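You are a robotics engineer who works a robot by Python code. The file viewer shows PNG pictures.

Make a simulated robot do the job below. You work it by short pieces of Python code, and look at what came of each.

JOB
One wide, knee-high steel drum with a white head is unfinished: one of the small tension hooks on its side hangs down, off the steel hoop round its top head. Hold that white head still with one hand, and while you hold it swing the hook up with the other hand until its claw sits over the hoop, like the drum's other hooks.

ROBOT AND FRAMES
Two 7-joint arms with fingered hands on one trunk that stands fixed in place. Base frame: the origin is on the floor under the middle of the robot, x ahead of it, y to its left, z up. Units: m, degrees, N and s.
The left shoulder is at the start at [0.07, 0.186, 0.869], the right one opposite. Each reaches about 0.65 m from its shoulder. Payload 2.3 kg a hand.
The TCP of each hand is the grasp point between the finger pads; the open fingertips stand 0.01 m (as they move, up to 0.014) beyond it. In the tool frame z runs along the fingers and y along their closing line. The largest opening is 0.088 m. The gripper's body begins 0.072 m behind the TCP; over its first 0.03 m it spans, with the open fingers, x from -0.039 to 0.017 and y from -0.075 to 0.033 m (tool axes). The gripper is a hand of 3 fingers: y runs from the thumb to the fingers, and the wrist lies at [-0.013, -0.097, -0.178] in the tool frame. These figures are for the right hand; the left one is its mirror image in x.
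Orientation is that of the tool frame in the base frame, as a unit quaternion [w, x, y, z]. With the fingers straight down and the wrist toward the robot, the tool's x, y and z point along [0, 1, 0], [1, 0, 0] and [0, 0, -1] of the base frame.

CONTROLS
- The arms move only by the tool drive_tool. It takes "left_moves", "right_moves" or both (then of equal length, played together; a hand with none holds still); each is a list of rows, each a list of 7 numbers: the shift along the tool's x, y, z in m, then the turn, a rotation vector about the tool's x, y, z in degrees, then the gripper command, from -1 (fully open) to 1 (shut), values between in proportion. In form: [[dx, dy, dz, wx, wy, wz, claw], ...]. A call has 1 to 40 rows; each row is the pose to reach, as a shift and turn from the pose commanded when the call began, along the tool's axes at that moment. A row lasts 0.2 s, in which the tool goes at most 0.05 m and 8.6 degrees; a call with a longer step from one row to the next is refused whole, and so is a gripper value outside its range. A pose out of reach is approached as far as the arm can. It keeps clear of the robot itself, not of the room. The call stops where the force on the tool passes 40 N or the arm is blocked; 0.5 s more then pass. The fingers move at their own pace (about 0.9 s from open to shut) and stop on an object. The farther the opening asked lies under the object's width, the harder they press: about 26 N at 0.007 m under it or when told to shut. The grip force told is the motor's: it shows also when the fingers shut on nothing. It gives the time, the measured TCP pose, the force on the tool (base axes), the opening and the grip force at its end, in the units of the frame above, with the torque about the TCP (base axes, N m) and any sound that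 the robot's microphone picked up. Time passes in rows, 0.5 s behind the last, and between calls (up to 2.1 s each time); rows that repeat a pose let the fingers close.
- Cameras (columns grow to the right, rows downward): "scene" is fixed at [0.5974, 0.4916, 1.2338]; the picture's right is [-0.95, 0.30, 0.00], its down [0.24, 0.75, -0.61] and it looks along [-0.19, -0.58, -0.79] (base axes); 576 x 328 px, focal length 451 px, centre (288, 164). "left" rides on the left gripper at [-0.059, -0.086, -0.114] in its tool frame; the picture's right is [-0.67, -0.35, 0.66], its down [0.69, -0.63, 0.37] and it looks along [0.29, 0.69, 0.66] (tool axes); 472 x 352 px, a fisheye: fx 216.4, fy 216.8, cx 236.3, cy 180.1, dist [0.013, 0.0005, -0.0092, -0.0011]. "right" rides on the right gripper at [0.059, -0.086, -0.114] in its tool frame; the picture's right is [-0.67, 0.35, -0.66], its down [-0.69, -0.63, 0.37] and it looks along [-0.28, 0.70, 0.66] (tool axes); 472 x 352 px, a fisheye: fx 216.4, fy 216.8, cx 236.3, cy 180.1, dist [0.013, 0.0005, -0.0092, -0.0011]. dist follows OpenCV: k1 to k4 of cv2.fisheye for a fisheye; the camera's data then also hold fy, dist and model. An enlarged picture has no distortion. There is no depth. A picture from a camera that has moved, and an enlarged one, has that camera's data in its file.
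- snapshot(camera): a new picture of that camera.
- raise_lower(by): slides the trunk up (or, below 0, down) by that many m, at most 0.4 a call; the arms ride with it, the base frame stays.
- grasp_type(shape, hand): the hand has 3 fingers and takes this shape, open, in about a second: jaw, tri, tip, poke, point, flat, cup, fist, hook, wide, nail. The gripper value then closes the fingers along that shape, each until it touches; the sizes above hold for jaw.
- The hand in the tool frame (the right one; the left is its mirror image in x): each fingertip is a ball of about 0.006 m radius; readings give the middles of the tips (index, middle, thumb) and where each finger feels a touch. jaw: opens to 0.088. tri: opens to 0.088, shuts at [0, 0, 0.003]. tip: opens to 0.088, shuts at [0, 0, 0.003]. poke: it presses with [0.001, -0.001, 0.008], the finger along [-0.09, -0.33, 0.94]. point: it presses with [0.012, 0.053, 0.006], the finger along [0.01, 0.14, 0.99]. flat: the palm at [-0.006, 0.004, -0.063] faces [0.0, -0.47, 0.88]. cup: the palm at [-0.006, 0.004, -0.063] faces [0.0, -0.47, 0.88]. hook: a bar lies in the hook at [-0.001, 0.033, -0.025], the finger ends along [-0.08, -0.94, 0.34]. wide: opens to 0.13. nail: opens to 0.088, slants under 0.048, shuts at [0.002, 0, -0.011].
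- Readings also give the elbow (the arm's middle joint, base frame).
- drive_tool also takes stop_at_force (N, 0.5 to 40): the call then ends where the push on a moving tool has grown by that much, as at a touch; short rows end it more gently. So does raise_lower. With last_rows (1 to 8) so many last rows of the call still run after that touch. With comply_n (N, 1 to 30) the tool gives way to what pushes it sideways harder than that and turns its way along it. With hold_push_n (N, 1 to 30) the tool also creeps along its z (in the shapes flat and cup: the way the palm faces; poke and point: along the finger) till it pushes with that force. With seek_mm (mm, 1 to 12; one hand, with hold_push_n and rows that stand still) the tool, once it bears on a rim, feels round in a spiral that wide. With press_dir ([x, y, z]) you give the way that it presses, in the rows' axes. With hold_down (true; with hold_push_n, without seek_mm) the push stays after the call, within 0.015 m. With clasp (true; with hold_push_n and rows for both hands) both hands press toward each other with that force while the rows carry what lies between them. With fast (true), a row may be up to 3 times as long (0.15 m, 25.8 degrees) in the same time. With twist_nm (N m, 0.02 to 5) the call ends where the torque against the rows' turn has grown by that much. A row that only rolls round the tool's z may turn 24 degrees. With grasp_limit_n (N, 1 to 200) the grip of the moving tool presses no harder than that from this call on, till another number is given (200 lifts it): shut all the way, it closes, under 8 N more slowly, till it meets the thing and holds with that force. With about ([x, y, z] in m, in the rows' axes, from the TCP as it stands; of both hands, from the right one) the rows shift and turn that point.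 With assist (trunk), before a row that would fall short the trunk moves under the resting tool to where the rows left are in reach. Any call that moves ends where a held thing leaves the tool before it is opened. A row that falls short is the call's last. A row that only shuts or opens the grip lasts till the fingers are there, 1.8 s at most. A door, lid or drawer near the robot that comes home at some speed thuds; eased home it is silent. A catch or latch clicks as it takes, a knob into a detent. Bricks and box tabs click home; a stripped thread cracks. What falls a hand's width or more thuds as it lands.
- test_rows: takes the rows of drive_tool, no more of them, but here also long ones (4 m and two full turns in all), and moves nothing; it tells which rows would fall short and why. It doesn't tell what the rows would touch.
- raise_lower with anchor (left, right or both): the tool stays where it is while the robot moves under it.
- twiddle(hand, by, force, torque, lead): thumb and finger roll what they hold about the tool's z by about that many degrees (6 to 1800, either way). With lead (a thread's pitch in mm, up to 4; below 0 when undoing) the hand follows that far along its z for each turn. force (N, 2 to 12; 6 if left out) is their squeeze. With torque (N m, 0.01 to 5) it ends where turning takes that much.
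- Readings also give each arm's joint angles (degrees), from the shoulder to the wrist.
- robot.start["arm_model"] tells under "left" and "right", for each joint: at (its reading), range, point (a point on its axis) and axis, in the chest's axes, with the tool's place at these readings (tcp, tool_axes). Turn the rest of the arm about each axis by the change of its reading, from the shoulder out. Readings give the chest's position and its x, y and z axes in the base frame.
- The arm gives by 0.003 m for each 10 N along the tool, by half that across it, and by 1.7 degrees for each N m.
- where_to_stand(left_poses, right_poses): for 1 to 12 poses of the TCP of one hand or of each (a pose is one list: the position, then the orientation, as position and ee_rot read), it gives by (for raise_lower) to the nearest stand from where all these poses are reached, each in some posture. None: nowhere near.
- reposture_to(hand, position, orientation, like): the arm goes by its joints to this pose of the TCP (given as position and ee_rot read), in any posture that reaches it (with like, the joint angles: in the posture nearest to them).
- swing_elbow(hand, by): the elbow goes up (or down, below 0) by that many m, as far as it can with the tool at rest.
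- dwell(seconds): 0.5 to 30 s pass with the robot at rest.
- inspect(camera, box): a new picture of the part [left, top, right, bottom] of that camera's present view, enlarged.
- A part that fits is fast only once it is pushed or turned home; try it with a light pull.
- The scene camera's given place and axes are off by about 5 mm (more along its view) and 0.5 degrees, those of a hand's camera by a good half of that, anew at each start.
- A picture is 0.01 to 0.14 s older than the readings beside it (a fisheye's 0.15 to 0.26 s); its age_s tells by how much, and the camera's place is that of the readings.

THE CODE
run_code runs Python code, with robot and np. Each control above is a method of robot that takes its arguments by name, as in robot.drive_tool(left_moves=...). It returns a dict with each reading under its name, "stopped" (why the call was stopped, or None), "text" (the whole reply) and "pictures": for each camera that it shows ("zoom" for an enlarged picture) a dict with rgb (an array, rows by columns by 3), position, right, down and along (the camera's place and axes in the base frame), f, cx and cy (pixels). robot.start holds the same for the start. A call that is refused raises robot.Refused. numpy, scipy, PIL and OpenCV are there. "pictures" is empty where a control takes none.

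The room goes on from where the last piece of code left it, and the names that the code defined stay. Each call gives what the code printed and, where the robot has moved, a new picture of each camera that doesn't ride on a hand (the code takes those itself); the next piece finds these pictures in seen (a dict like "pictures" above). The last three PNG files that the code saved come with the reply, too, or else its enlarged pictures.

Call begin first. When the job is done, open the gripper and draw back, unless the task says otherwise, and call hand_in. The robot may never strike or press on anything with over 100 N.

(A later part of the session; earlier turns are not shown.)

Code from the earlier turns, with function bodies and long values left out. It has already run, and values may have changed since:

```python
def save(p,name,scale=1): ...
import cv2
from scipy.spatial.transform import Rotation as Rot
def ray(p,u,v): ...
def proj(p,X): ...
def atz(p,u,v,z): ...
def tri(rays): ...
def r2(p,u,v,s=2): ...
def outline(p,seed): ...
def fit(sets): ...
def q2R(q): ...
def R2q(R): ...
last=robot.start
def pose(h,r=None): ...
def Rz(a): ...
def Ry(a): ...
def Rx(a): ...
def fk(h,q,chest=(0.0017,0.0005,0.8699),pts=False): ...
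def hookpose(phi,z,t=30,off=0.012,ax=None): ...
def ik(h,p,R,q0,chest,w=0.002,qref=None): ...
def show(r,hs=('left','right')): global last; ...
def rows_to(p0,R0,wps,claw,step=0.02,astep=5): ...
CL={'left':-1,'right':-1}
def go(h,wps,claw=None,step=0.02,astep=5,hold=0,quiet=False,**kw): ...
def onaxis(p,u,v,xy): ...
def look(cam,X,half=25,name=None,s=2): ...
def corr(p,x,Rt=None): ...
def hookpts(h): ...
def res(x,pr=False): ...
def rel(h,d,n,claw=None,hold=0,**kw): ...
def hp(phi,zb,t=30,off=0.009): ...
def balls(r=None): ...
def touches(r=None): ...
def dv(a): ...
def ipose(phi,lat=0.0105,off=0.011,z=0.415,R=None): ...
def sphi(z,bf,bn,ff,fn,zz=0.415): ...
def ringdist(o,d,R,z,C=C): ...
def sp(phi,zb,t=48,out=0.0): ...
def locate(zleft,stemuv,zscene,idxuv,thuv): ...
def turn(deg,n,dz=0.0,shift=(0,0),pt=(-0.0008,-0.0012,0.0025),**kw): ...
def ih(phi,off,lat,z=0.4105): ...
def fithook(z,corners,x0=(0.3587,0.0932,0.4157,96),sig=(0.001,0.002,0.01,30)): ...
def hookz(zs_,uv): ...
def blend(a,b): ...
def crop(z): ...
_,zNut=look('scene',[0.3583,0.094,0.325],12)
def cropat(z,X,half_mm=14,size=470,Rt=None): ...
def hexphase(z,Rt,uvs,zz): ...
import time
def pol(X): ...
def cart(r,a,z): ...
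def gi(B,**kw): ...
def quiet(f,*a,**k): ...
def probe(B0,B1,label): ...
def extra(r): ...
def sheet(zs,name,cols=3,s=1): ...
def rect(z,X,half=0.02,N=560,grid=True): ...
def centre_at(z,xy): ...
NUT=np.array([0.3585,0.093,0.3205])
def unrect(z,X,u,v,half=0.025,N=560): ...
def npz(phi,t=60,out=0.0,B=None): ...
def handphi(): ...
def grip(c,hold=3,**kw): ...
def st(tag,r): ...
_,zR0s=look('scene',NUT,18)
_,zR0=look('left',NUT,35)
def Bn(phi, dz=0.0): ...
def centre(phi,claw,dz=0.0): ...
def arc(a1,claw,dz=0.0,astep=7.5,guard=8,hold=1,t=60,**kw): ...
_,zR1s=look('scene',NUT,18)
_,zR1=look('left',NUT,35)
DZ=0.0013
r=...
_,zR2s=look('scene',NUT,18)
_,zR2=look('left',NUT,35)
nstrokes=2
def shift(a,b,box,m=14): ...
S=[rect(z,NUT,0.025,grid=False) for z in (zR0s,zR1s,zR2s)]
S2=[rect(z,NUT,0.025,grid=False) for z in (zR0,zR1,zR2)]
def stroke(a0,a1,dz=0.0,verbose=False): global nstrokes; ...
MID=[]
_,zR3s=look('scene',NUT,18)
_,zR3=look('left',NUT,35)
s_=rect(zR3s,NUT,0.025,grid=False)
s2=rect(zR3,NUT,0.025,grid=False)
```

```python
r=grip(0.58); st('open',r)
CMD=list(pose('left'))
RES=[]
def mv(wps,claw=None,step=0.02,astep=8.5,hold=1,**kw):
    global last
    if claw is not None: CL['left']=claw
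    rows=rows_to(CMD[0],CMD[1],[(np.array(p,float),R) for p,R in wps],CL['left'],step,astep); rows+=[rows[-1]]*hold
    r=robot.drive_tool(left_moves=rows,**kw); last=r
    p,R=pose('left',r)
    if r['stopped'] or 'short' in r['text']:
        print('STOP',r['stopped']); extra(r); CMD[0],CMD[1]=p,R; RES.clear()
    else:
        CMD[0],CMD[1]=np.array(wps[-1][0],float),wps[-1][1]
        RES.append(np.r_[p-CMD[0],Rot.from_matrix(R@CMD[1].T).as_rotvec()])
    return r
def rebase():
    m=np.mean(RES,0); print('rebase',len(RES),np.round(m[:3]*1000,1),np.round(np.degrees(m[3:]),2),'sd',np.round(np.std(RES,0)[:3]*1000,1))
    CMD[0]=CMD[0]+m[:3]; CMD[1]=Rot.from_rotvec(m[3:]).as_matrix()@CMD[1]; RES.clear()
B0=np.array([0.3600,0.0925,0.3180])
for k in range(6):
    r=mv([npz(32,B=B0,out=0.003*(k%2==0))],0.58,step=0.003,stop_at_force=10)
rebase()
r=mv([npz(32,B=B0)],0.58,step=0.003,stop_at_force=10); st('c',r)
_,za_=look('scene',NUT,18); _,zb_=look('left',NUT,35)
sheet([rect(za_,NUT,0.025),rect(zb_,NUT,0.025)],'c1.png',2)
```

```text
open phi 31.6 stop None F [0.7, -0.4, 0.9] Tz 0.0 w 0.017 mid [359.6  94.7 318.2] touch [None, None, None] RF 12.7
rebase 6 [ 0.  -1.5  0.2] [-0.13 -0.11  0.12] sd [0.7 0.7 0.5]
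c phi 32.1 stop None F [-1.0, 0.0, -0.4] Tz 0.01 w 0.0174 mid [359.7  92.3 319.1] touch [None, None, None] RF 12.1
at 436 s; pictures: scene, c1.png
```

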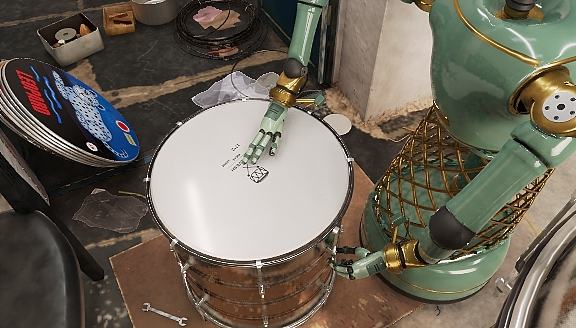

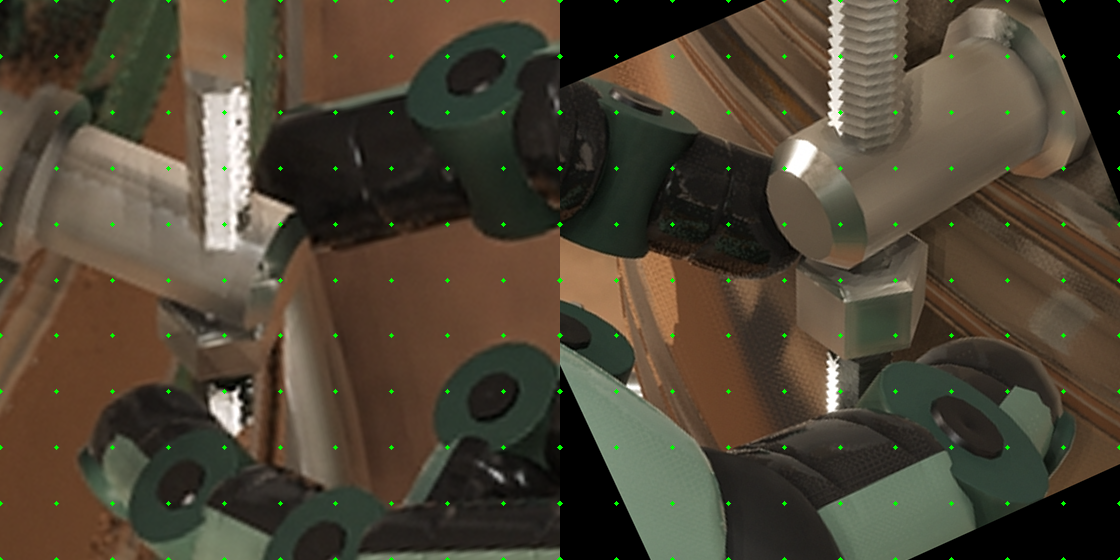

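```python
def cphi(): return np.degrees(np.arctan2(CMD[1][1,1],CMD[1][0,1]))
def arc2(a1,claw,dz=0.0,guard=14,**kw):
    a0=cphi(); n=max(1,int(np.ceil(abs(a1-a0)/7.5-0.1)))
    return mv([npz(x,B=B0+[0,0,dz]) for x in np.linspace(a0,a1,n+1)[1:]],claw,stop_at_force=guard,**kw)
def grip2(c,hold=3,**kw): return mv([(CMD[0],CMD[1])],c,hold=hold,**kw)
def stroke(a0,a1,dz=0.0,pic=True):
    m=(a0+a1)/2; log=[]
    for tag,f in (('b',lambda:arc2(a0,0.58,dz)),('close',lambda:grip2(1,4,grasp_limit_n=8)),('t1',lambda:arc2(m,1,dz)),('t2',lambda:arc2(a1,1,dz)),('open',lambda:grip2(0.58))):
        r=f(); extra(r)
        if r['stopped']: st(tag,r); print(log); return False
        if tag in('close','t1','t2'):
            t=touches(r); sep=None if (t[0] is None or t[2] is None) else round(float(np.linalg.norm(t[0]-t[2]))*1000,1)
            log.append((tag,sep,r['left_force'],r['left_wrist_torque'][2]))
        if tag=='t1' and pic: MID.append(rect(look('left',NUT,30)[1],NUT,0.015,280))
    print(log,'RF',r['right_force'][2]); return True
MID=[]
ok=stroke(10,2,pic=False)
for k in range(4):
    if ok: ok=stroke(62,2); nstrokes+=1
nstrokes+=1
print(nstrokes,np.round(np.mean(RES,0)[:3]*1000,1))
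_,zR3s=look('scene',NUT,18); _,zR3=look('left',NUT,35)
s_=rect(zR3s,NUT,0.025,grid=False); s2=rect(zR3,NUT,0.025,grid=False)
print('post',shift(S[0],s_,(60,110,180,280)),'rodtop',shift(S[0],s_,(190,70,260,120)),'nut',shift(S[0],s_,(180,325,270,385)))
print('postend',shift(S2[0],s2,(205,160,330,270),35),'rod/post',shift(S2[0],s2,(250,110,320,160),35),'nut',shift(S2[0],s2,(225,285,340,360),35))
sheet([S[0],S2[0],s_,s2],'c1.png',2)
if MID: sheet(MID,'c2.png',4)
```

```text
[('close', 9.7, [1.0, 0.5, 0.6], 0.03), ('t1', 10.8, [0.0, 0.4, 0.3], 0.01), ('t2', 10.1, [2.1, 0.6, -1.3], 0.04)] RF 12.2
[('close', 10.7, [0.1, -0.8, -1.2], 0.01), ('t1', 10.5, [1.0, 0.1, -0.7], -0.01), ('t2', 10.0, [4.2, 1.5, 0.4], -0.02)] RF 12.4
[('close', 9.5, [1.2, -1.6, -0.2], -0.01), ('t1', 9.7, [3.7, 0.1, -0.4], 0.02), ('t2', 11.6, [3.7, -1.1, 0.4], -0.03)] RF 12.0
[('close', 10.6, [0.6, -0.7, 0.2], 0.0), ('t1', 8.4, [3.2, -0.9, -0.2], 0.03), ('t2', 10.2, [4.5, -1.1, -0.2], -0.02)] RF 11.8
[('close', 9.8, [-0.7, -1.1, 0.0], -0.03), ('t1', 10.2, [0.4, 2.2, 0.0], 0.01), ('t2', 9.9, [2.3, 2.7, -0.1], 0.03)] RF 11.7
7 [0.  0.7 0.3]
post (-4.6, 1.7, 0.99) rodtop (-4.8, 2.0, 0.93) nut (-2.7, 4.1, 0.71)
postend (4.7, -14.7, 0.96) rod/post (5.6, -14.9, 0.98) nut (8.5, -8.9, 0.84)
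at 485 s; pictures: scene, c1.png, c2.png
```

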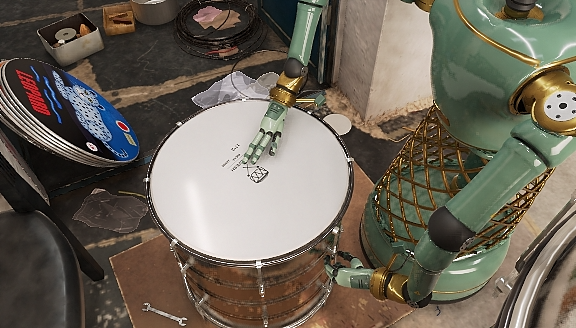

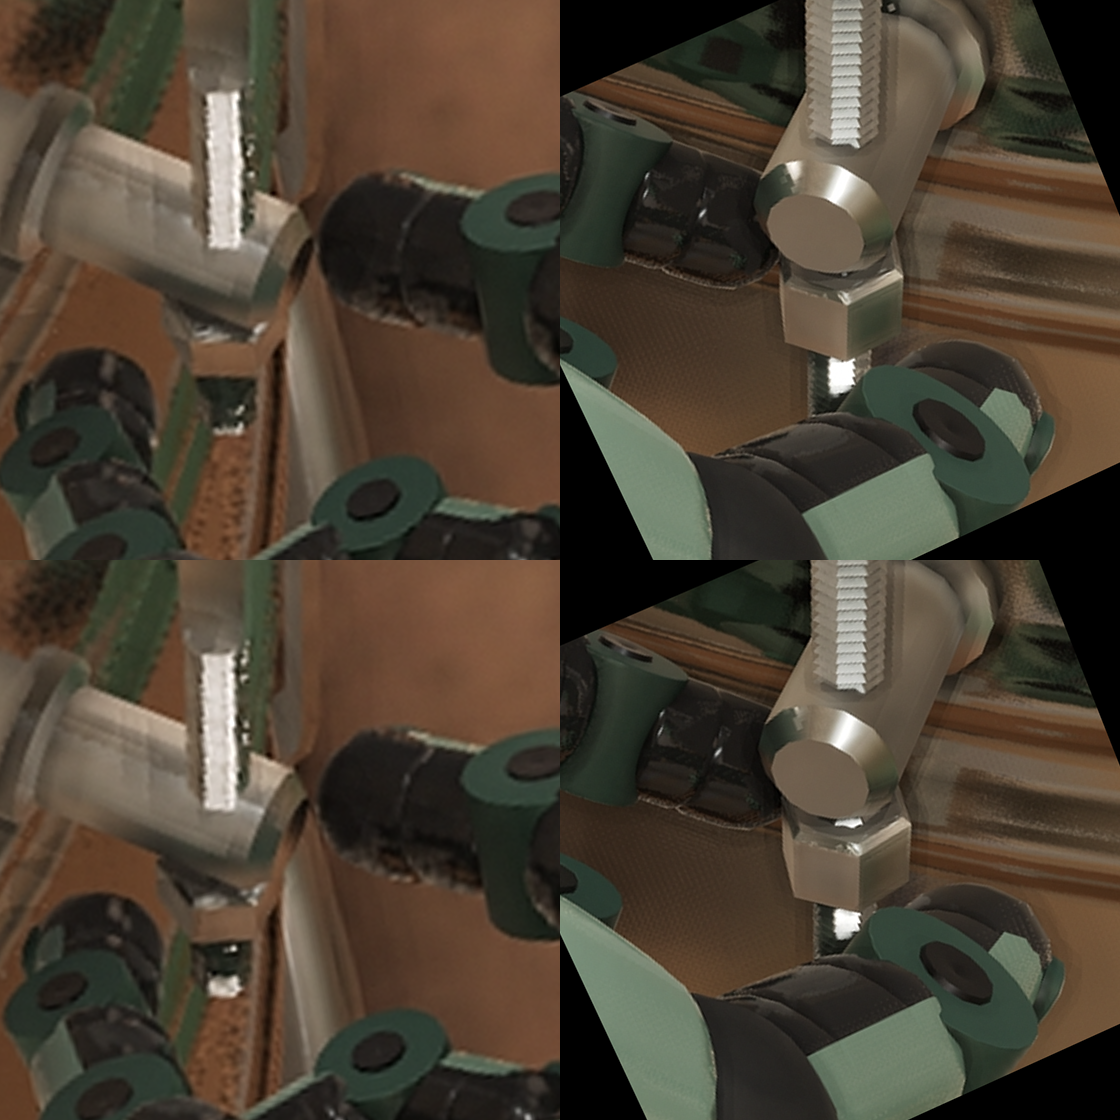

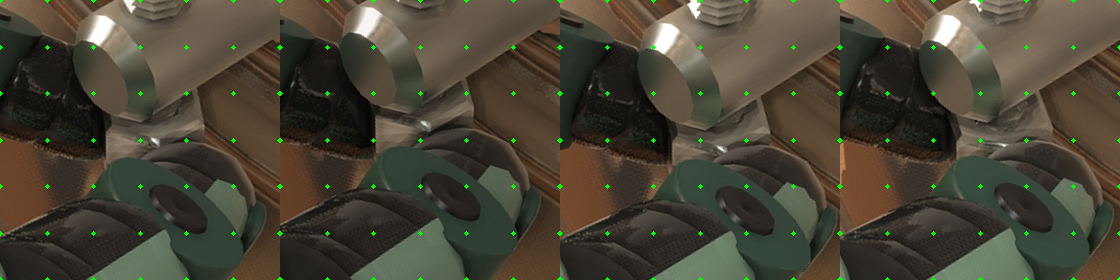

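```python
r=grip2(1,4,grasp_limit_n=8); st('close',r)
out=[]
for dz in (0.002,0.0035,0.005):
    r=mv([npz(2,B=B0+[0,0,dz])],1,step=0.001,hold=2); st('up',r)
    _,zz=look('scene',NUT,18); s_=rect(zz,NUT,0.025,grid=False); out.append(s_)
    print('post',shift(S[0],s_,(60,110,180,280)),'rodtop',shift(S[0],s_,(200,70,245,120),25))
    if r['left_force'][2]<-5: break
_,zb_=look('left',NUT,35); out.append(rect(zb_,NUT,0.025))
r=mv([npz(2,B=B0)],1,step=0.001,hold=1); r=grip2(0.58); st('open',r)
sheet(out,'c1.png',2)
```

```text
close phi 2.3 stop None F [3.0, 0.2, 0.1] Tz 0.01 w 0.0057 mid [361.3  92.4 318.6] touch [[365.9, 91.2, 317.5], None, [356.8, 93.8, 318.7]] RF 12.3
up phi 2.2 stop None F [2.8, 0.4, -2.0] Tz 0.0 w 0.0045 mid [361.8  91.6 321.3] touch [[366.5, 91.4, 320.4], None, [356.5, 92.8, 322.8]] RF 12.6
post (-3.0, 0.9, 0.99) rodtop (-2.6, -12.6, 0.97)
up phi 2.2 stop None F [3.0, 0.6, -2.7] Tz 0.01 w 0.0036 mid [360.4  93.7 322.6] touch [[365.7, 92.1, 322.9], None, [356.3, 93.9, 322.9]] RF 12.5
post (-2.8, 0.7, 0.98) rodtop (-2.6, -12.5, 0.97)
up phi 2.4 stop None F [4.4, 1.0, -7.8] Tz 0.01 w 0.0032 mid [360.5  92.3 322.8] touch [[366.3, 92.5, 323.0], None, [356.5, 92.9, 322.0]] RF 12.8
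post (-2.6, -0.3, 0.97) rodtop (-2.2, -13.0, 0.97)
open phi 2.3 stop None F [0.1, 0.0, 0.1] Tz 0.01 w 0.0176 mid [359.4  92.2 317.9] touch [None, None, None] RF 11.1
at 496 s; pictures: scene, c1.png
```

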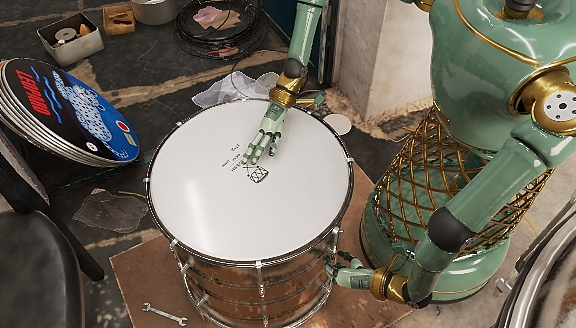

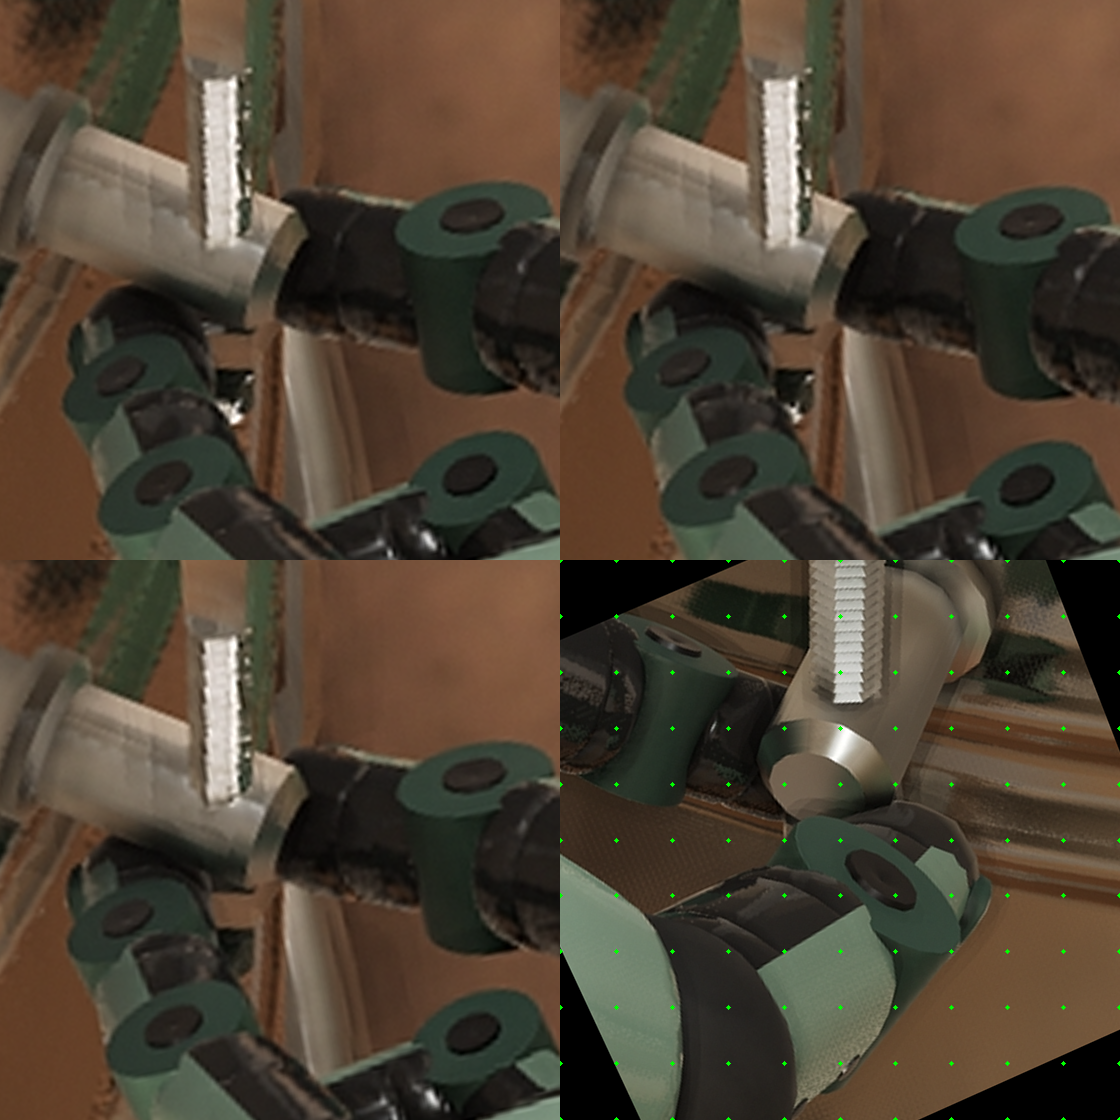

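```python
sN=rect(zNut,NUT,0.025,grid=False)
print('post',shift(S[0],sN,(60,110,180,280),25),'rodtop',shift(S[0],sN,(200,70,245,120),25))
_,zz=look('scene',NUT,18); s_=rect(zz,NUT,0.025,grid=False)
print('rest now: post',shift(S[0],s_,(60,110,180,280),25),'rodtop',shift(S[0],s_,(200,70,245,120),25))
cr_=lambda s:{'rgb':s['rgb'][30:460,100:330]}
sheet([cr_(S[0]),cr_(sN),cr_(out[1]),cr_(s_)],'c1.png',4,2)
```

```text
post (8.8, -7.8, 0.92) rodtop (21.8, -10.6, 0.78)
rest now: post (-6.1, 2.2, 0.99) rodtop (-4.5, 2.4, 0.96)
at 496 s; pictures: c1.png
```

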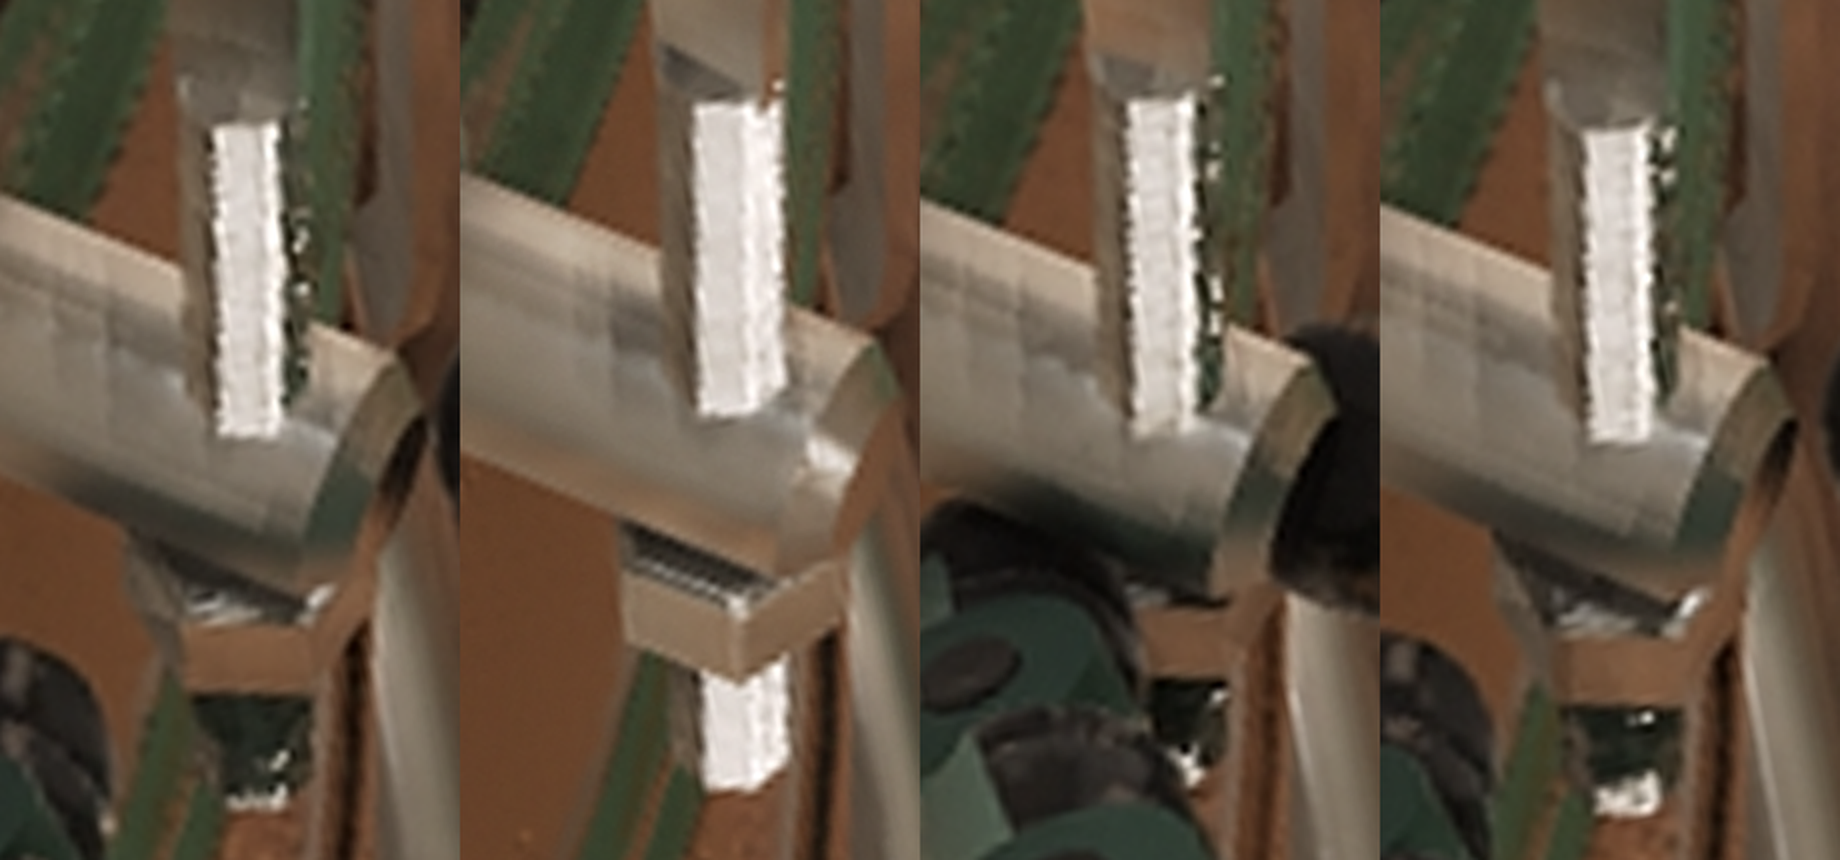

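```python
def Bc(phi,dz=0.0): return np.array([np.interp(phi,[2,34,62],[0.3612,0.3603,0.3600]),np.interp(phi,[2,34,62],[0.0927,0.0925,0.0920]),0.3178+dz])
def arc2(a1,claw,dz=0.0,guard=14,**kw):
    a0=cphi(); n=max(1,int(np.ceil(abs(a1-a0)/7.5-0.1)))
    return mv([npz(x,B=Bc(x,dz)) for x in np.linspace(a0,a1,n+1)[1:]],claw,stop_at_force=guard,**kw)
def meas():
    _,zs_=look('scene',NUT,18); _,zl_=look('left',NUT,35)
    s_=rect(zs_,NUT,0.025,grid=False); s2=rect(zl_,NUT,0.025,grid=False)
    a=shift(S[0],s_,(60,110,180,280),25); b=shift(S[0],s_,(200,70,245,120),40); c=shift(S[0],s_,(180,325,270,385),30)
    d=shift(S2[0],s2,(205,160,330,270),45); e=shift(S2[0],s2,(225,285,340,360),45)
    print('post',a,'rod up mm',round((a[1]-b[1])/5.77,2),b[2],'nut down mm scene',round((c[1]-a[1])/5.77,2),c[2],'left',round((e[1]-d[1])/7.9,2),e[2])
    return s_,s2
t0=time.time(); MID=[]
for k in range(6):
    if not stroke(62,2,dz=-0.0003): break
    nstrokes+=1
print(time.time()-t0, nstrokes)
s_,s2=meas(); sheet([s_,s2],'c1.png',2); sheet(MID,'c2.png',6)
```

```text
[('close', 10.9, [0.3, 0.5, 0.2], 0.01), ('t1', 10.7, [2.0, 1.8, 0.5], 0.02), ('t2', 9.8, [3.4, 1.1, -0.4], -0.02)] RF 13.2
[('close', 9.3, [1.0, 1.1, 0.4], 0.02), ('t1', 8.2, [0.3, 5.9, -1.6], 0.01), ('t2', 5.9, [1.8, 4.5, -7.7], 0.05)] RF 12.7
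[('close', 10.6, [0.0, -0.2, -0.5], 0.0), ('t1', 10.1, [1.0, 0.7, -3.1], 0.0), ('t2', 10.4, [2.4, -1.3, -0.3], 0.01)] RF 11.8
[('close', 11.2, [1.0, 2.3, -0.1], -0.02), ('t1', 9.4, [0.9, -0.2, 0.1], 0.0), ('t2', 9.3, [1.9, -1.0, 1.6], 0.03)] RF 11.8
[('close', 10.0, [-0.8, 1.1, -0.6], -0.01), ('t1', 11.1, [0.3, 0.3, -0.1], 0.0), ('t2', 8.9, [2.3, 3.5, 0.4], 0.03)] RF 11.7
[('close', 11.9, [-0.7, 0.0, -1.0], 0.05), ('t1', 9.3, [0.3, 2.3, -0.7], -0.01), ('t2', 9.9, [1.4, 4.7, -0.6], -0.02)] RF 12.4
155.45886850357056 13
post (-7.1, -4.8, 0.99) rod up mm 0.23 0.95 nut down mm scene 2.08 0.5 left 1.0 0.57
at 555 s; pictures: scene, c1.png, c2.png
```

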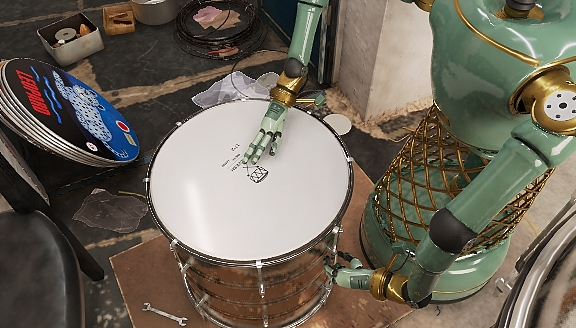

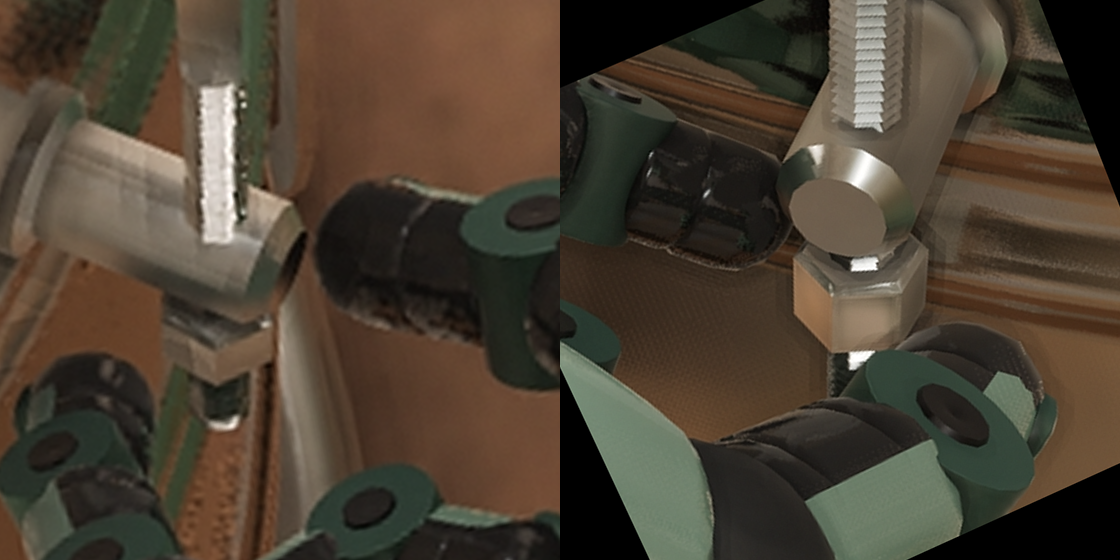

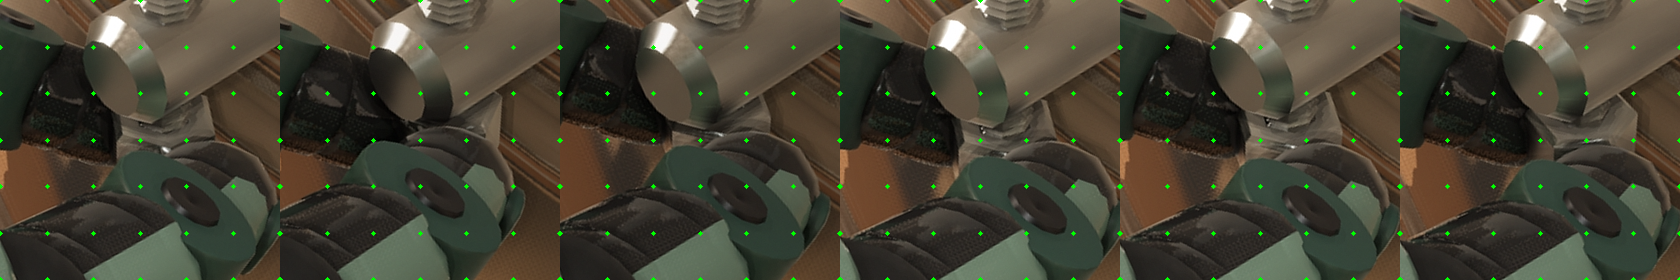

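```python
def lifttest(phi,dzs,dz0=-0.001):
    B=Bc(phi,dz0)-0.001*dv(phi+90)
    r=mv([npz(phi,B=B)],0.58,step=0.002)
    r=grip2(1,4,grasp_limit_n=8); st('close',r)
    out=[]
    for dz in dzs:
        r=mv([npz(phi,B=B+[0,0,dz])],1,step=0.001,hold=2)
        _,zz=look('scene',NUT,18); s_=rect(zz,NUT,0.025,grid=False); out.append(s_)
        a=shift(S[0],s_,(60,110,180,280),25); b=shift(S[0],s_,(200,70,245,120),45)
        print(dz,r['left_force'],'rod up mm',round((a[1]-b[1])/5.77,2),b[2])
        if r['left_force'][2]<-4.5: break
    _,zb_=look('left',NUT,35); out=[out[-1],rect(zb_,NUT,0.025)]
    r=mv([npz(phi,B=B)],1,step=0.001,hold=1); r=grip2(0.58); st('open',r)
    sheet(out,'c1.png',2)
lifttest(2,(0.003,0.0045,0.006,0.0075))
```

```text
close phi 2.2 stop None F [1.6, 2.1, 0.3] Tz -0.01 w 0.0075 mid [360.9  94.7 317.5] touch [[366.7, 92.8, 317.9], None, [355.5, 91.8, 318.1]] RF 12.0
0.003 [3.9, 3.3, -5.7] rod up mm 3.17 0.95
open phi 2.2 stop None F [0.2, -0.4, 1.0] Tz -0.05 w 0.0173 mid [359.7  93.3 316.1] touch [None, None, None] RF 11.0
at 562 s; pictures: scene, c1.png
```

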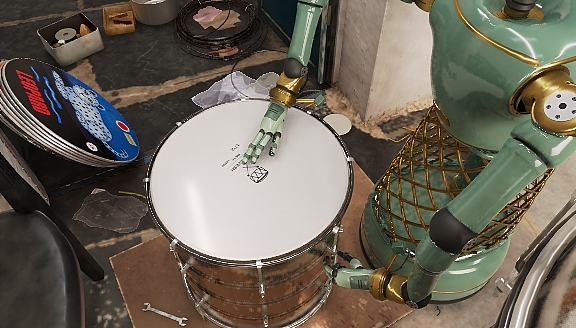

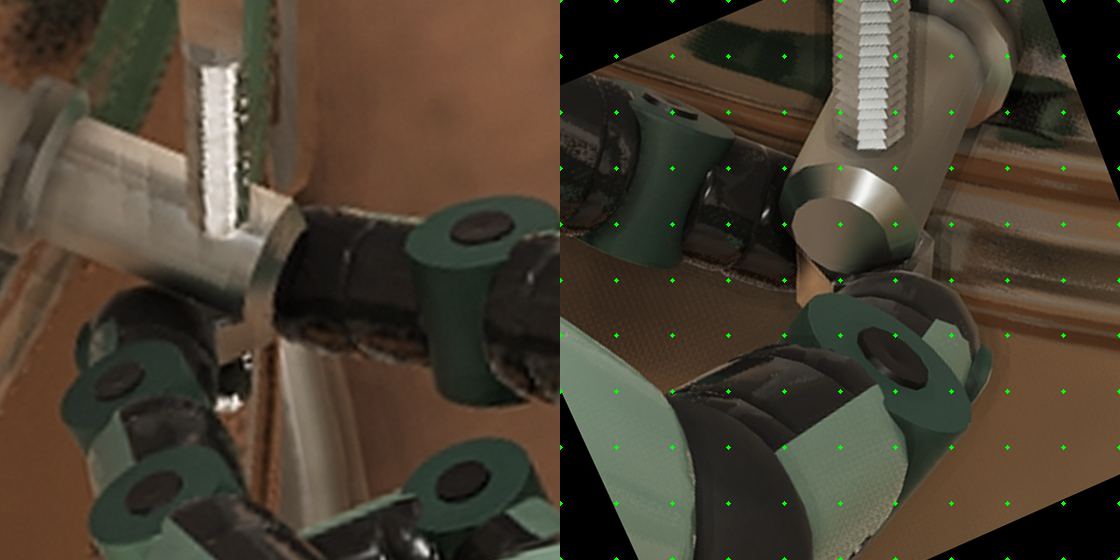

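```python
OFF=np.array([0.0003,-0.0007,0])
def Bc(phi,dz=0.0): return np.array([np.interp(phi,[2,34,62],[0.3612,0.3603,0.3600]),np.interp(phi,[2,34,62],[0.0927,0.0925,0.0920]),0.3178+dz])+OFF-0.0008*dv(phi+90)
MID=[]
ok=stroke(30,2,dz=-0.0015,pic=False)
for k in range(6):
    if not ok: break
    ok=stroke(62,2,dz=-0.0015); nstrokes+=1
print(nstrokes,np.round(np.mean(RES[-20:],0)[:3]*1000,1))
s_,s2=meas(); sheet([s_,s2],'c1.png',2); sheet(MID,'c2.png',6)
```

```text
[('close', 9.3, [-0.3, -0.4, -0.8], 0.04), ('t1', 9.8, [0.8, -0.1, -0.1], -0.02), ('t2', 9.9, [0.3, -0.2, 0.7], -0.01)] RF 12.2
[('close', 10.5, [1.3, 0.9, 0.0], -0.01), ('t1', 10.4, [3.9, -0.4, -0.2], 0.02), ('t2', 10.7, [2.3, 1.0, -0.6], -0.01)] RF 11.5
[('close', 10.4, [1.3, 0.9, -0.2], 0.02), ('t1', 9.6, [3.8, 0.9, 0.1], 0.03), ('t2', 9.8, [1.2, -1.3, 2.1], 0.01)] RF 10.9
[('close', 10.3, [-1.0, -0.5, 0.3], -0.02), ('t1', 9.0, [0.7, -0.4, 0.0], 0.0), ('t2', 8.9, [2.2, 0.1, 0.3], 0.0)] RF 13.3
[('close', 9.4, [0.0, 1.1, 1.1], 0.01), ('t1', 10.3, [2.0, 0.1, -0.2], 0.01), ('t2', 10.3, [2.1, -0.6, 0.8], 0.0)] RF 11.0
[('close', 10.5, [1.1, 0.9, 0.0], 0.02), ('t1', 9.8, [3.9, -0.2, -0.4], -0.02), ('t2', 10.1, [2.0, -1.4, 0.4], -0.01)] RF 11.5
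[('close', 10.0, [1.5, 1.0, 0.0], 0.03), ('t1', 9.1, [2.5, -1.0, 1.0], 0.03), ('t2', 10.3, [1.0, -0.6, 1.3], 0.02)] RF 11.8
19 [-0.7  0.2  0.5]
post (-4.3, -11.0, 0.99) rod up mm 0.24 0.96 nut down mm scene 1.79 0.77 left 2.61 0.8
at 621 s; pictures: scene, c1.png, c2.png
```

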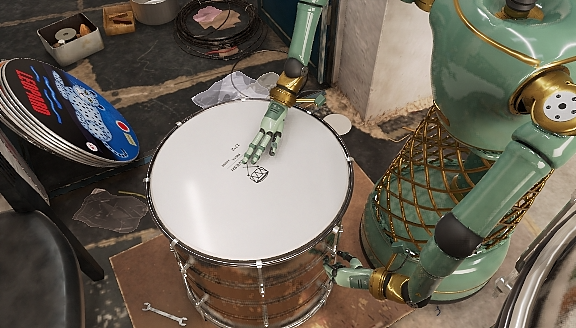

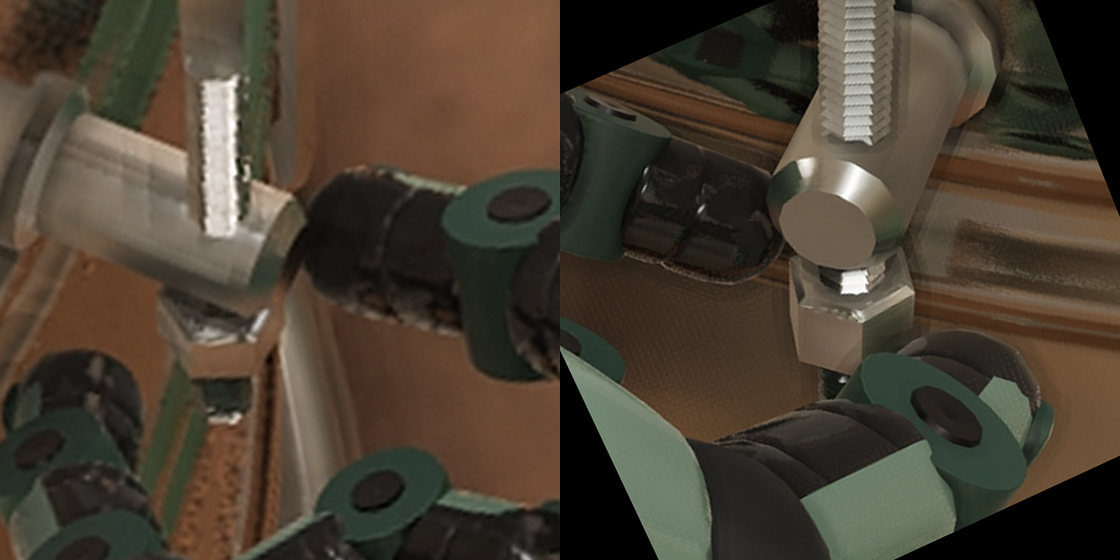

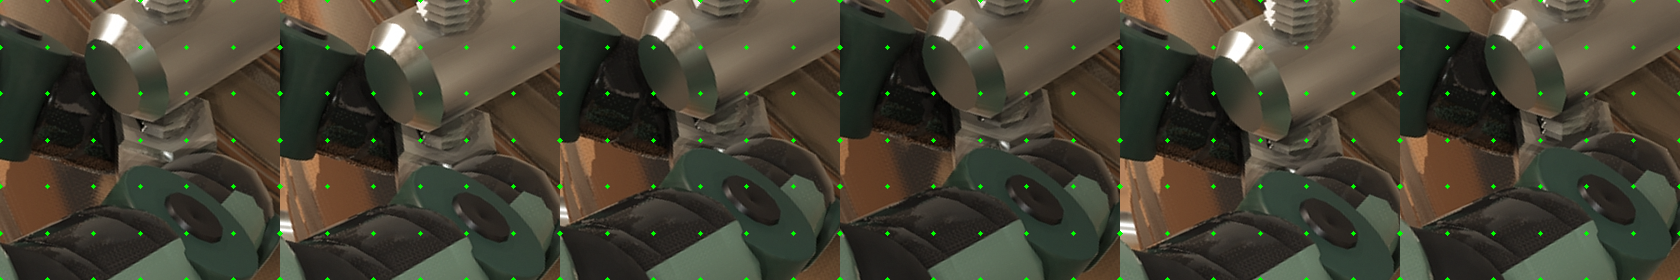

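```python
OFF=np.array([0.0008,-0.0010,0]); MID=[]
for k in range(3):
    ok=stroke(62,2,dz=-0.0022); nstrokes+=1
    if not ok: break
s_,s2=meas(); sheet([s_,s2]+MID,'c2.png',5)
def lifttest(phi,dzs,dz0=-0.001):
    B=Bc(phi,dz0)
    r=mv([npz(phi,B=B)],0.58,step=0.002)
    r=grip2(1,4,grasp_limit_n=8); st('close',r)
    out=[]
    for dz in dzs:
        r=mv([npz(phi,B=B+[0,0,dz])],1,step=0.001,hold=2)
        _,zz=look('scene',NUT,18); s_=rect(zz,NUT,0.025,grid=False); out.append(s_)
        a=shift(S[0],s_,(60,110,180,280),25); b=shift(S[0],s_,(200,70,245,120),55)
        print(dz,r['left_force'],'rod up mm',round((a[1]-b[1])/5.77,2),b[2])
        if r['left_force'][2]<-3: break
    _,zb_=look('left',NUT,35); out=[out[-1],rect(zb_,NUT,0.025)]
    _,zc_=look('scene',[0.3585,0.093,0.445],18); out.append(rect(zc_,[0.3585,0.093,0.445],0.025))
    r=mv([npz(phi,B=B)],1,step=0.001,hold=1); r=grip2(0.58); st('open',r)
    sheet(out,'c1.png',3)
if ok: lifttest(2,(0.003,0.0045,0.0055,0.0065,0.0075),-0.003)
```

```text
[('close', 10.5, [-0.7, -0.7, -0.1], -0.01), ('t1', 10.6, [-1.0, -3.0, -0.2], 0.01), ('t2', 10.9, [-2.4, -1.6, -0.5], -0.06)] RF 11.4
[('close', 9.6, [0.4, -0.5, -0.1], 0.0), ('t1', 9.4, [-0.9, -2.6, -0.6], 0.01), ('t2', 9.6, [-1.0, 1.3, 0.2], -0.01)] RF 11.9
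[('close', 10.2, [-0.4, -1.1, -0.8], -0.02), ('t1', 10.5, [-2.1, -2.2, 0.4], 0.01), ('t2', 11.2, [-1.5, -1.4, -0.5], 0.0)] RF 11.9
post (-4.8, -11.2, 0.99) rod up mm 0.16 0.97 nut down mm scene 2.5 0.65 left 3.14 0.71
close phi 2.2 stop None F [-2.1, -0.2, -0.1] Tz 0.0 w 0.0055 mid [360.1  91.1 315.7] touch [[364.6, 90.7, 317.2], None, [355.6, 90.8, 315.9]] RF 10.9
0.003 [-2.5, 0.4, -0.2] rod up mm 3.02 0.95
0.0045 [-0.5, 1.5, -1.9] rod up mm 4.47 0.97
0.0055 [-0.3, -0.3, -2.3] rod up mm 4.45 0.96
0.0065 [0.4, -0.2, -6.6] rod up mm 4.51 0.97
open phi 2.4 stop None F [1.1, 0.3, 0.0] Tz 0.0 w 0.0181 mid [361.2  92.3 312.5] touch [None, None, None] RF 12.2
at 661 s; pictures: scene, c1.png
```

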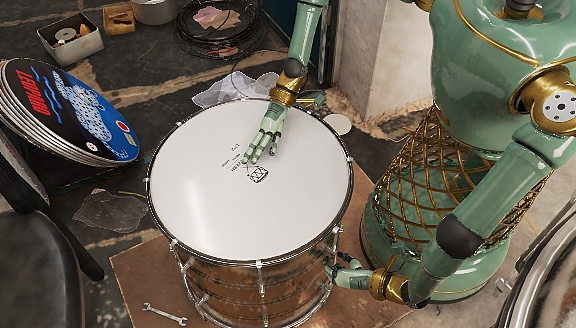

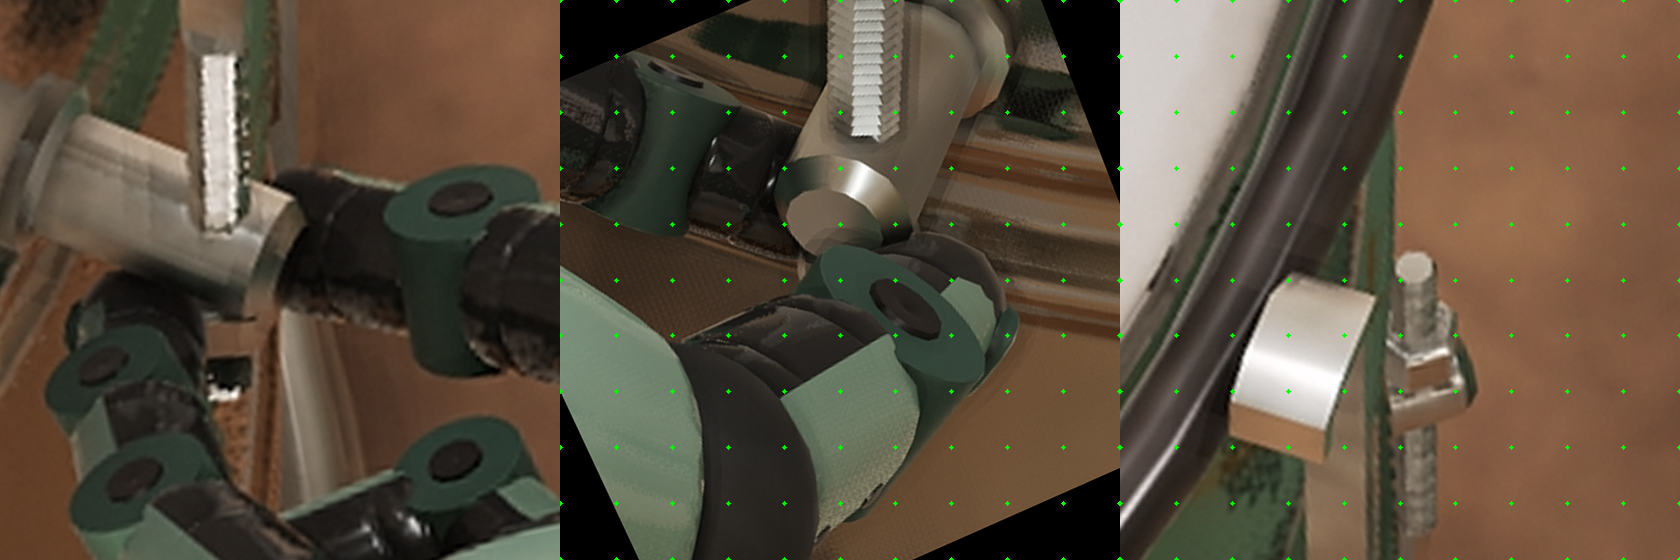

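```python
OFF=np.array([0.0005,-0.0012,0]); MID=[]
for k in range(6):
    ok=stroke(62,2,dz=-0.003); nstrokes+=1
    if not ok: break
s_,s2=meas(); sheet(MID,'c2.png',6); sheet([s_,s2],'c3.png',2)
if ok: lifttest(2,(0.0045,0.0058,0.007,0.008,0.009),-0.004)
print(nstrokes)
```

```text
[('close', 10.8, [0.5, 0.5, 0.3], 0.02), ('t1', 9.1, [-1.0, 0.6, 1.1], 0.01), ('t2', 10.3, [0.0, 1.7, 0.3], -0.01)] RF 12.7
[('close', 10.0, [-0.4, -2.2, 0.5], -0.01), ('t1', 9.1, [0.5, -2.4, 0.7], -0.01), ('t2', 9.3, [-2.3, -0.5, 0.3], 0.0)] RF 12.3
[('close', 9.8, [-0.8, -0.6, 0.8], -0.01), ('t1', 10.5, [0.6, -0.4, -0.6], 0.01), ('t2', 10.6, [-1.3, 0.8, 0.3], 0.01)] RF 11.7
[('close', 10.7, [-0.3, -0.7, 0.4], -0.03), ('t1', 10.3, [0.4, 1.0, -0.1], 0.02), ('t2', 10.0, [-0.4, 0.1, -0.5], -0.02)] RF 12.6
[('close', 10.2, [-0.2, 0.7, -1.0], -0.02), ('t1', 9.7, [-0.1, 0.7, 0.0], 0.02), ('t2', 9.8, [1.0, 1.3, 0.9], -0.02)] RF 11.0
[('close', 10.4, [0.4, 1.0, -0.3], 0.0), ('t1', 9.4, [0.8, 1.1, 0.0], 0.02), ('t2', 10.8, [0.8, 0.8, 0.2], 0.03)] RF 12.4
post (-7.9, -10.0, 0.99) rod up mm 0.12 0.96 nut down mm scene 3.14 0.68 left 4.37 0.81
close phi 2.1 stop None F [-0.2, 0.1, -0.4] Tz 0.03 w 0.0061 mid [361.3  90.7 315.6] touch [[366.2, 90.8, 314.6], None, [357.4, 89.9, 314.7]] RF 10.8
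0.0045 [1.7, 0.4, -4.0] rod up mm 5.51 0.95
open phi 2.2 stop None F [0.8, -0.3, 1.0] Tz 0.03 w 0.0175 mid [361.3  89.1 313.9] touch [None, None, None] RF 13.2
28
at 724 s; pictures: scene, c2.png, c3.png, c1.png
```

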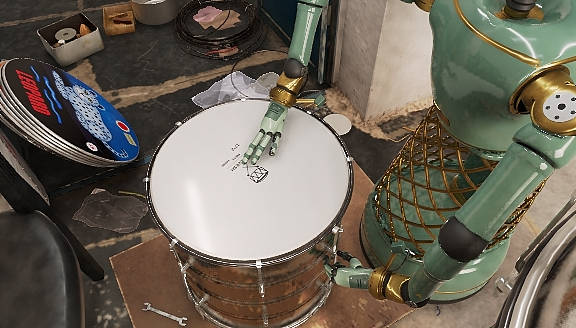

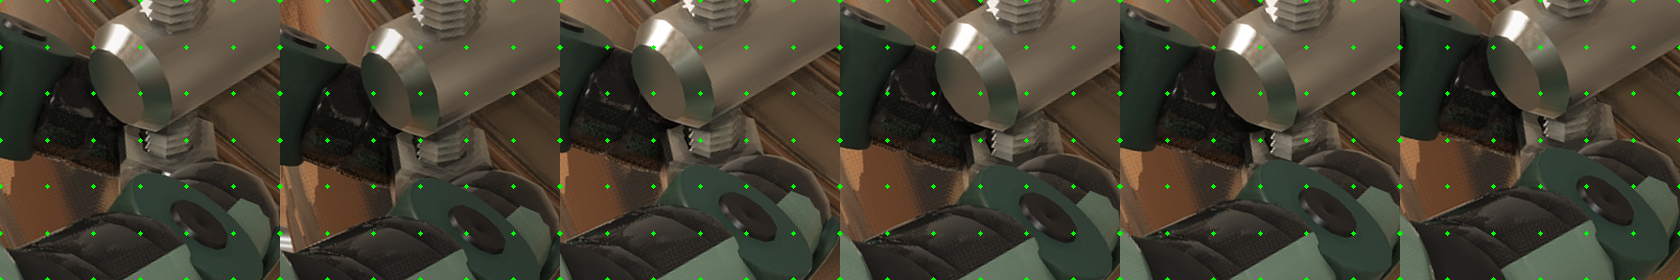

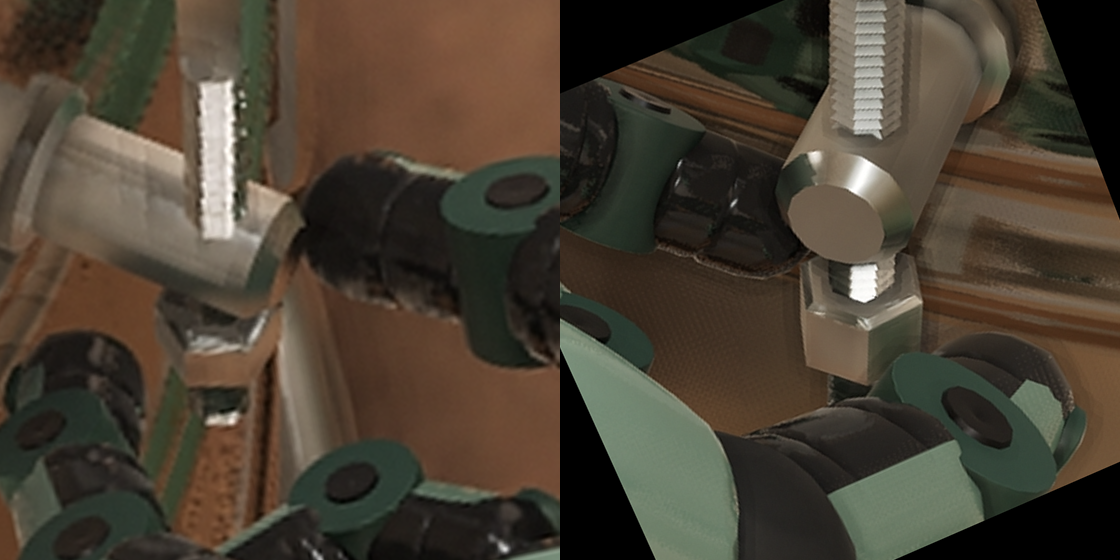

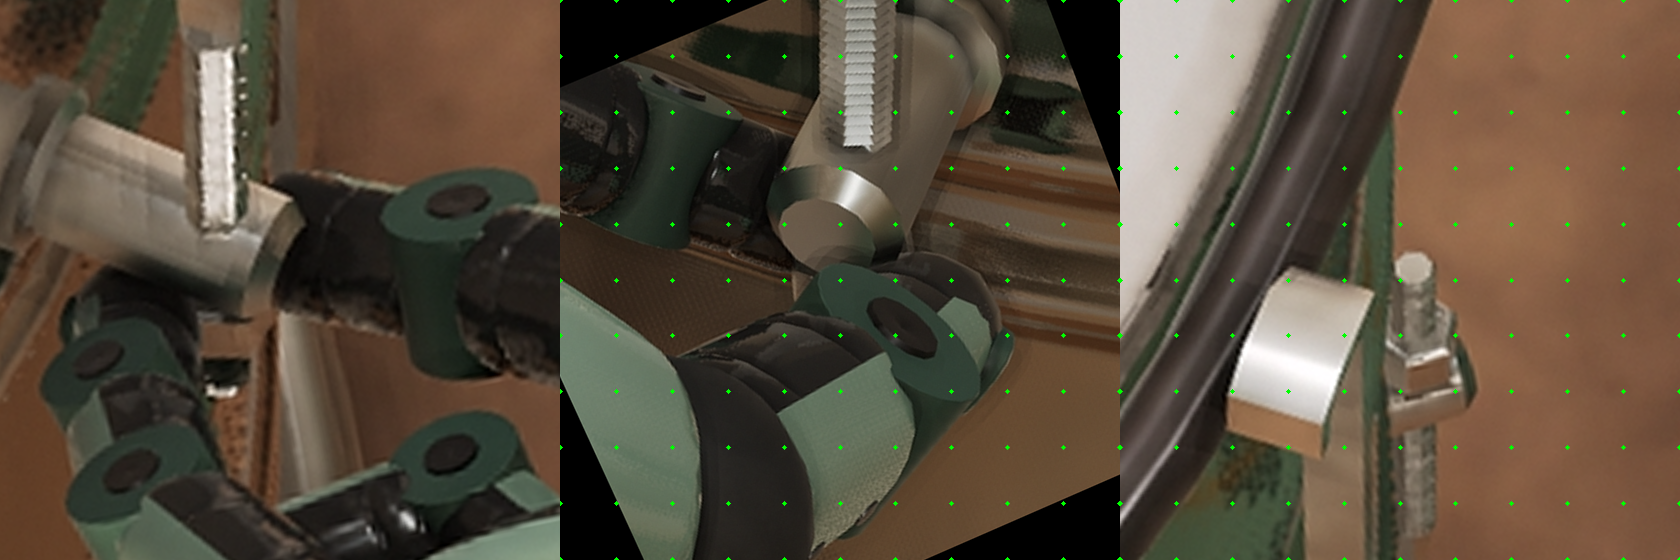

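```python
AXC=np.array([0.3606,0.0912,0])
def sg(phi,z,t=56,out=0.0): return npz(phi,t=t,out=out,B=AXC+[0,0,z])
r=arc2(38,0.58,-0.004); 
r=mv([sg(38,0.314,60,0.025)],0.58,step=0.006,stop_at_force=8); st('out',r)
r=mv([sg(40,0.373,56,0.025)],0.58,step=0.012,stop_at_force=8); st('up',r)
r=mv([sg(40,0.373,56,0.0)],0.58,step=0.005,stop_at_force=8); st('in',r)
rows=rows_to(CMD[0],CMD[1],[sg(a,0.380) for a in np.linspace(40,-32,10)],1,0.02,8.5)
print(robot.test_rows(left_moves=rows)['text'])
X=[0.359,0.0925,0.405]
_,za_=look('scene',X,30); _,zb_=look('left',X,70)
sheet([rect(za_,X,0.05),rect(zb_,X,0.05)],'c1.png',2)
```

```text
out phi 38.0 stop None F [-0.4, 0.1, 0.9] Tz -0.01 w 0.0175 mid [344.4 111.7 313.9] touch [None, None, None] RF 11.8
up phi 40.2 stop None F [0.3, 0.1, -0.3] Tz 0.02 w 0.0175 mid [343.7 109.5 374.4] touch [None, None, None] RF 12.8
in phi 40.2 stop None F [0.2, 0.8, 0.3] Tz 0.03 w 0.0175 mid [358.6  91.6 372.5] touch [None, None, None] RF 12.4
every row is in reach
left fingertips at the last pose, as now bent (base frame): [[0.373, 0.082, 0.38], [0.379, 0.126, 0.399], [0.347, 0.1, 0.381]]
at 731 s; pictures: scene, c1.png
```

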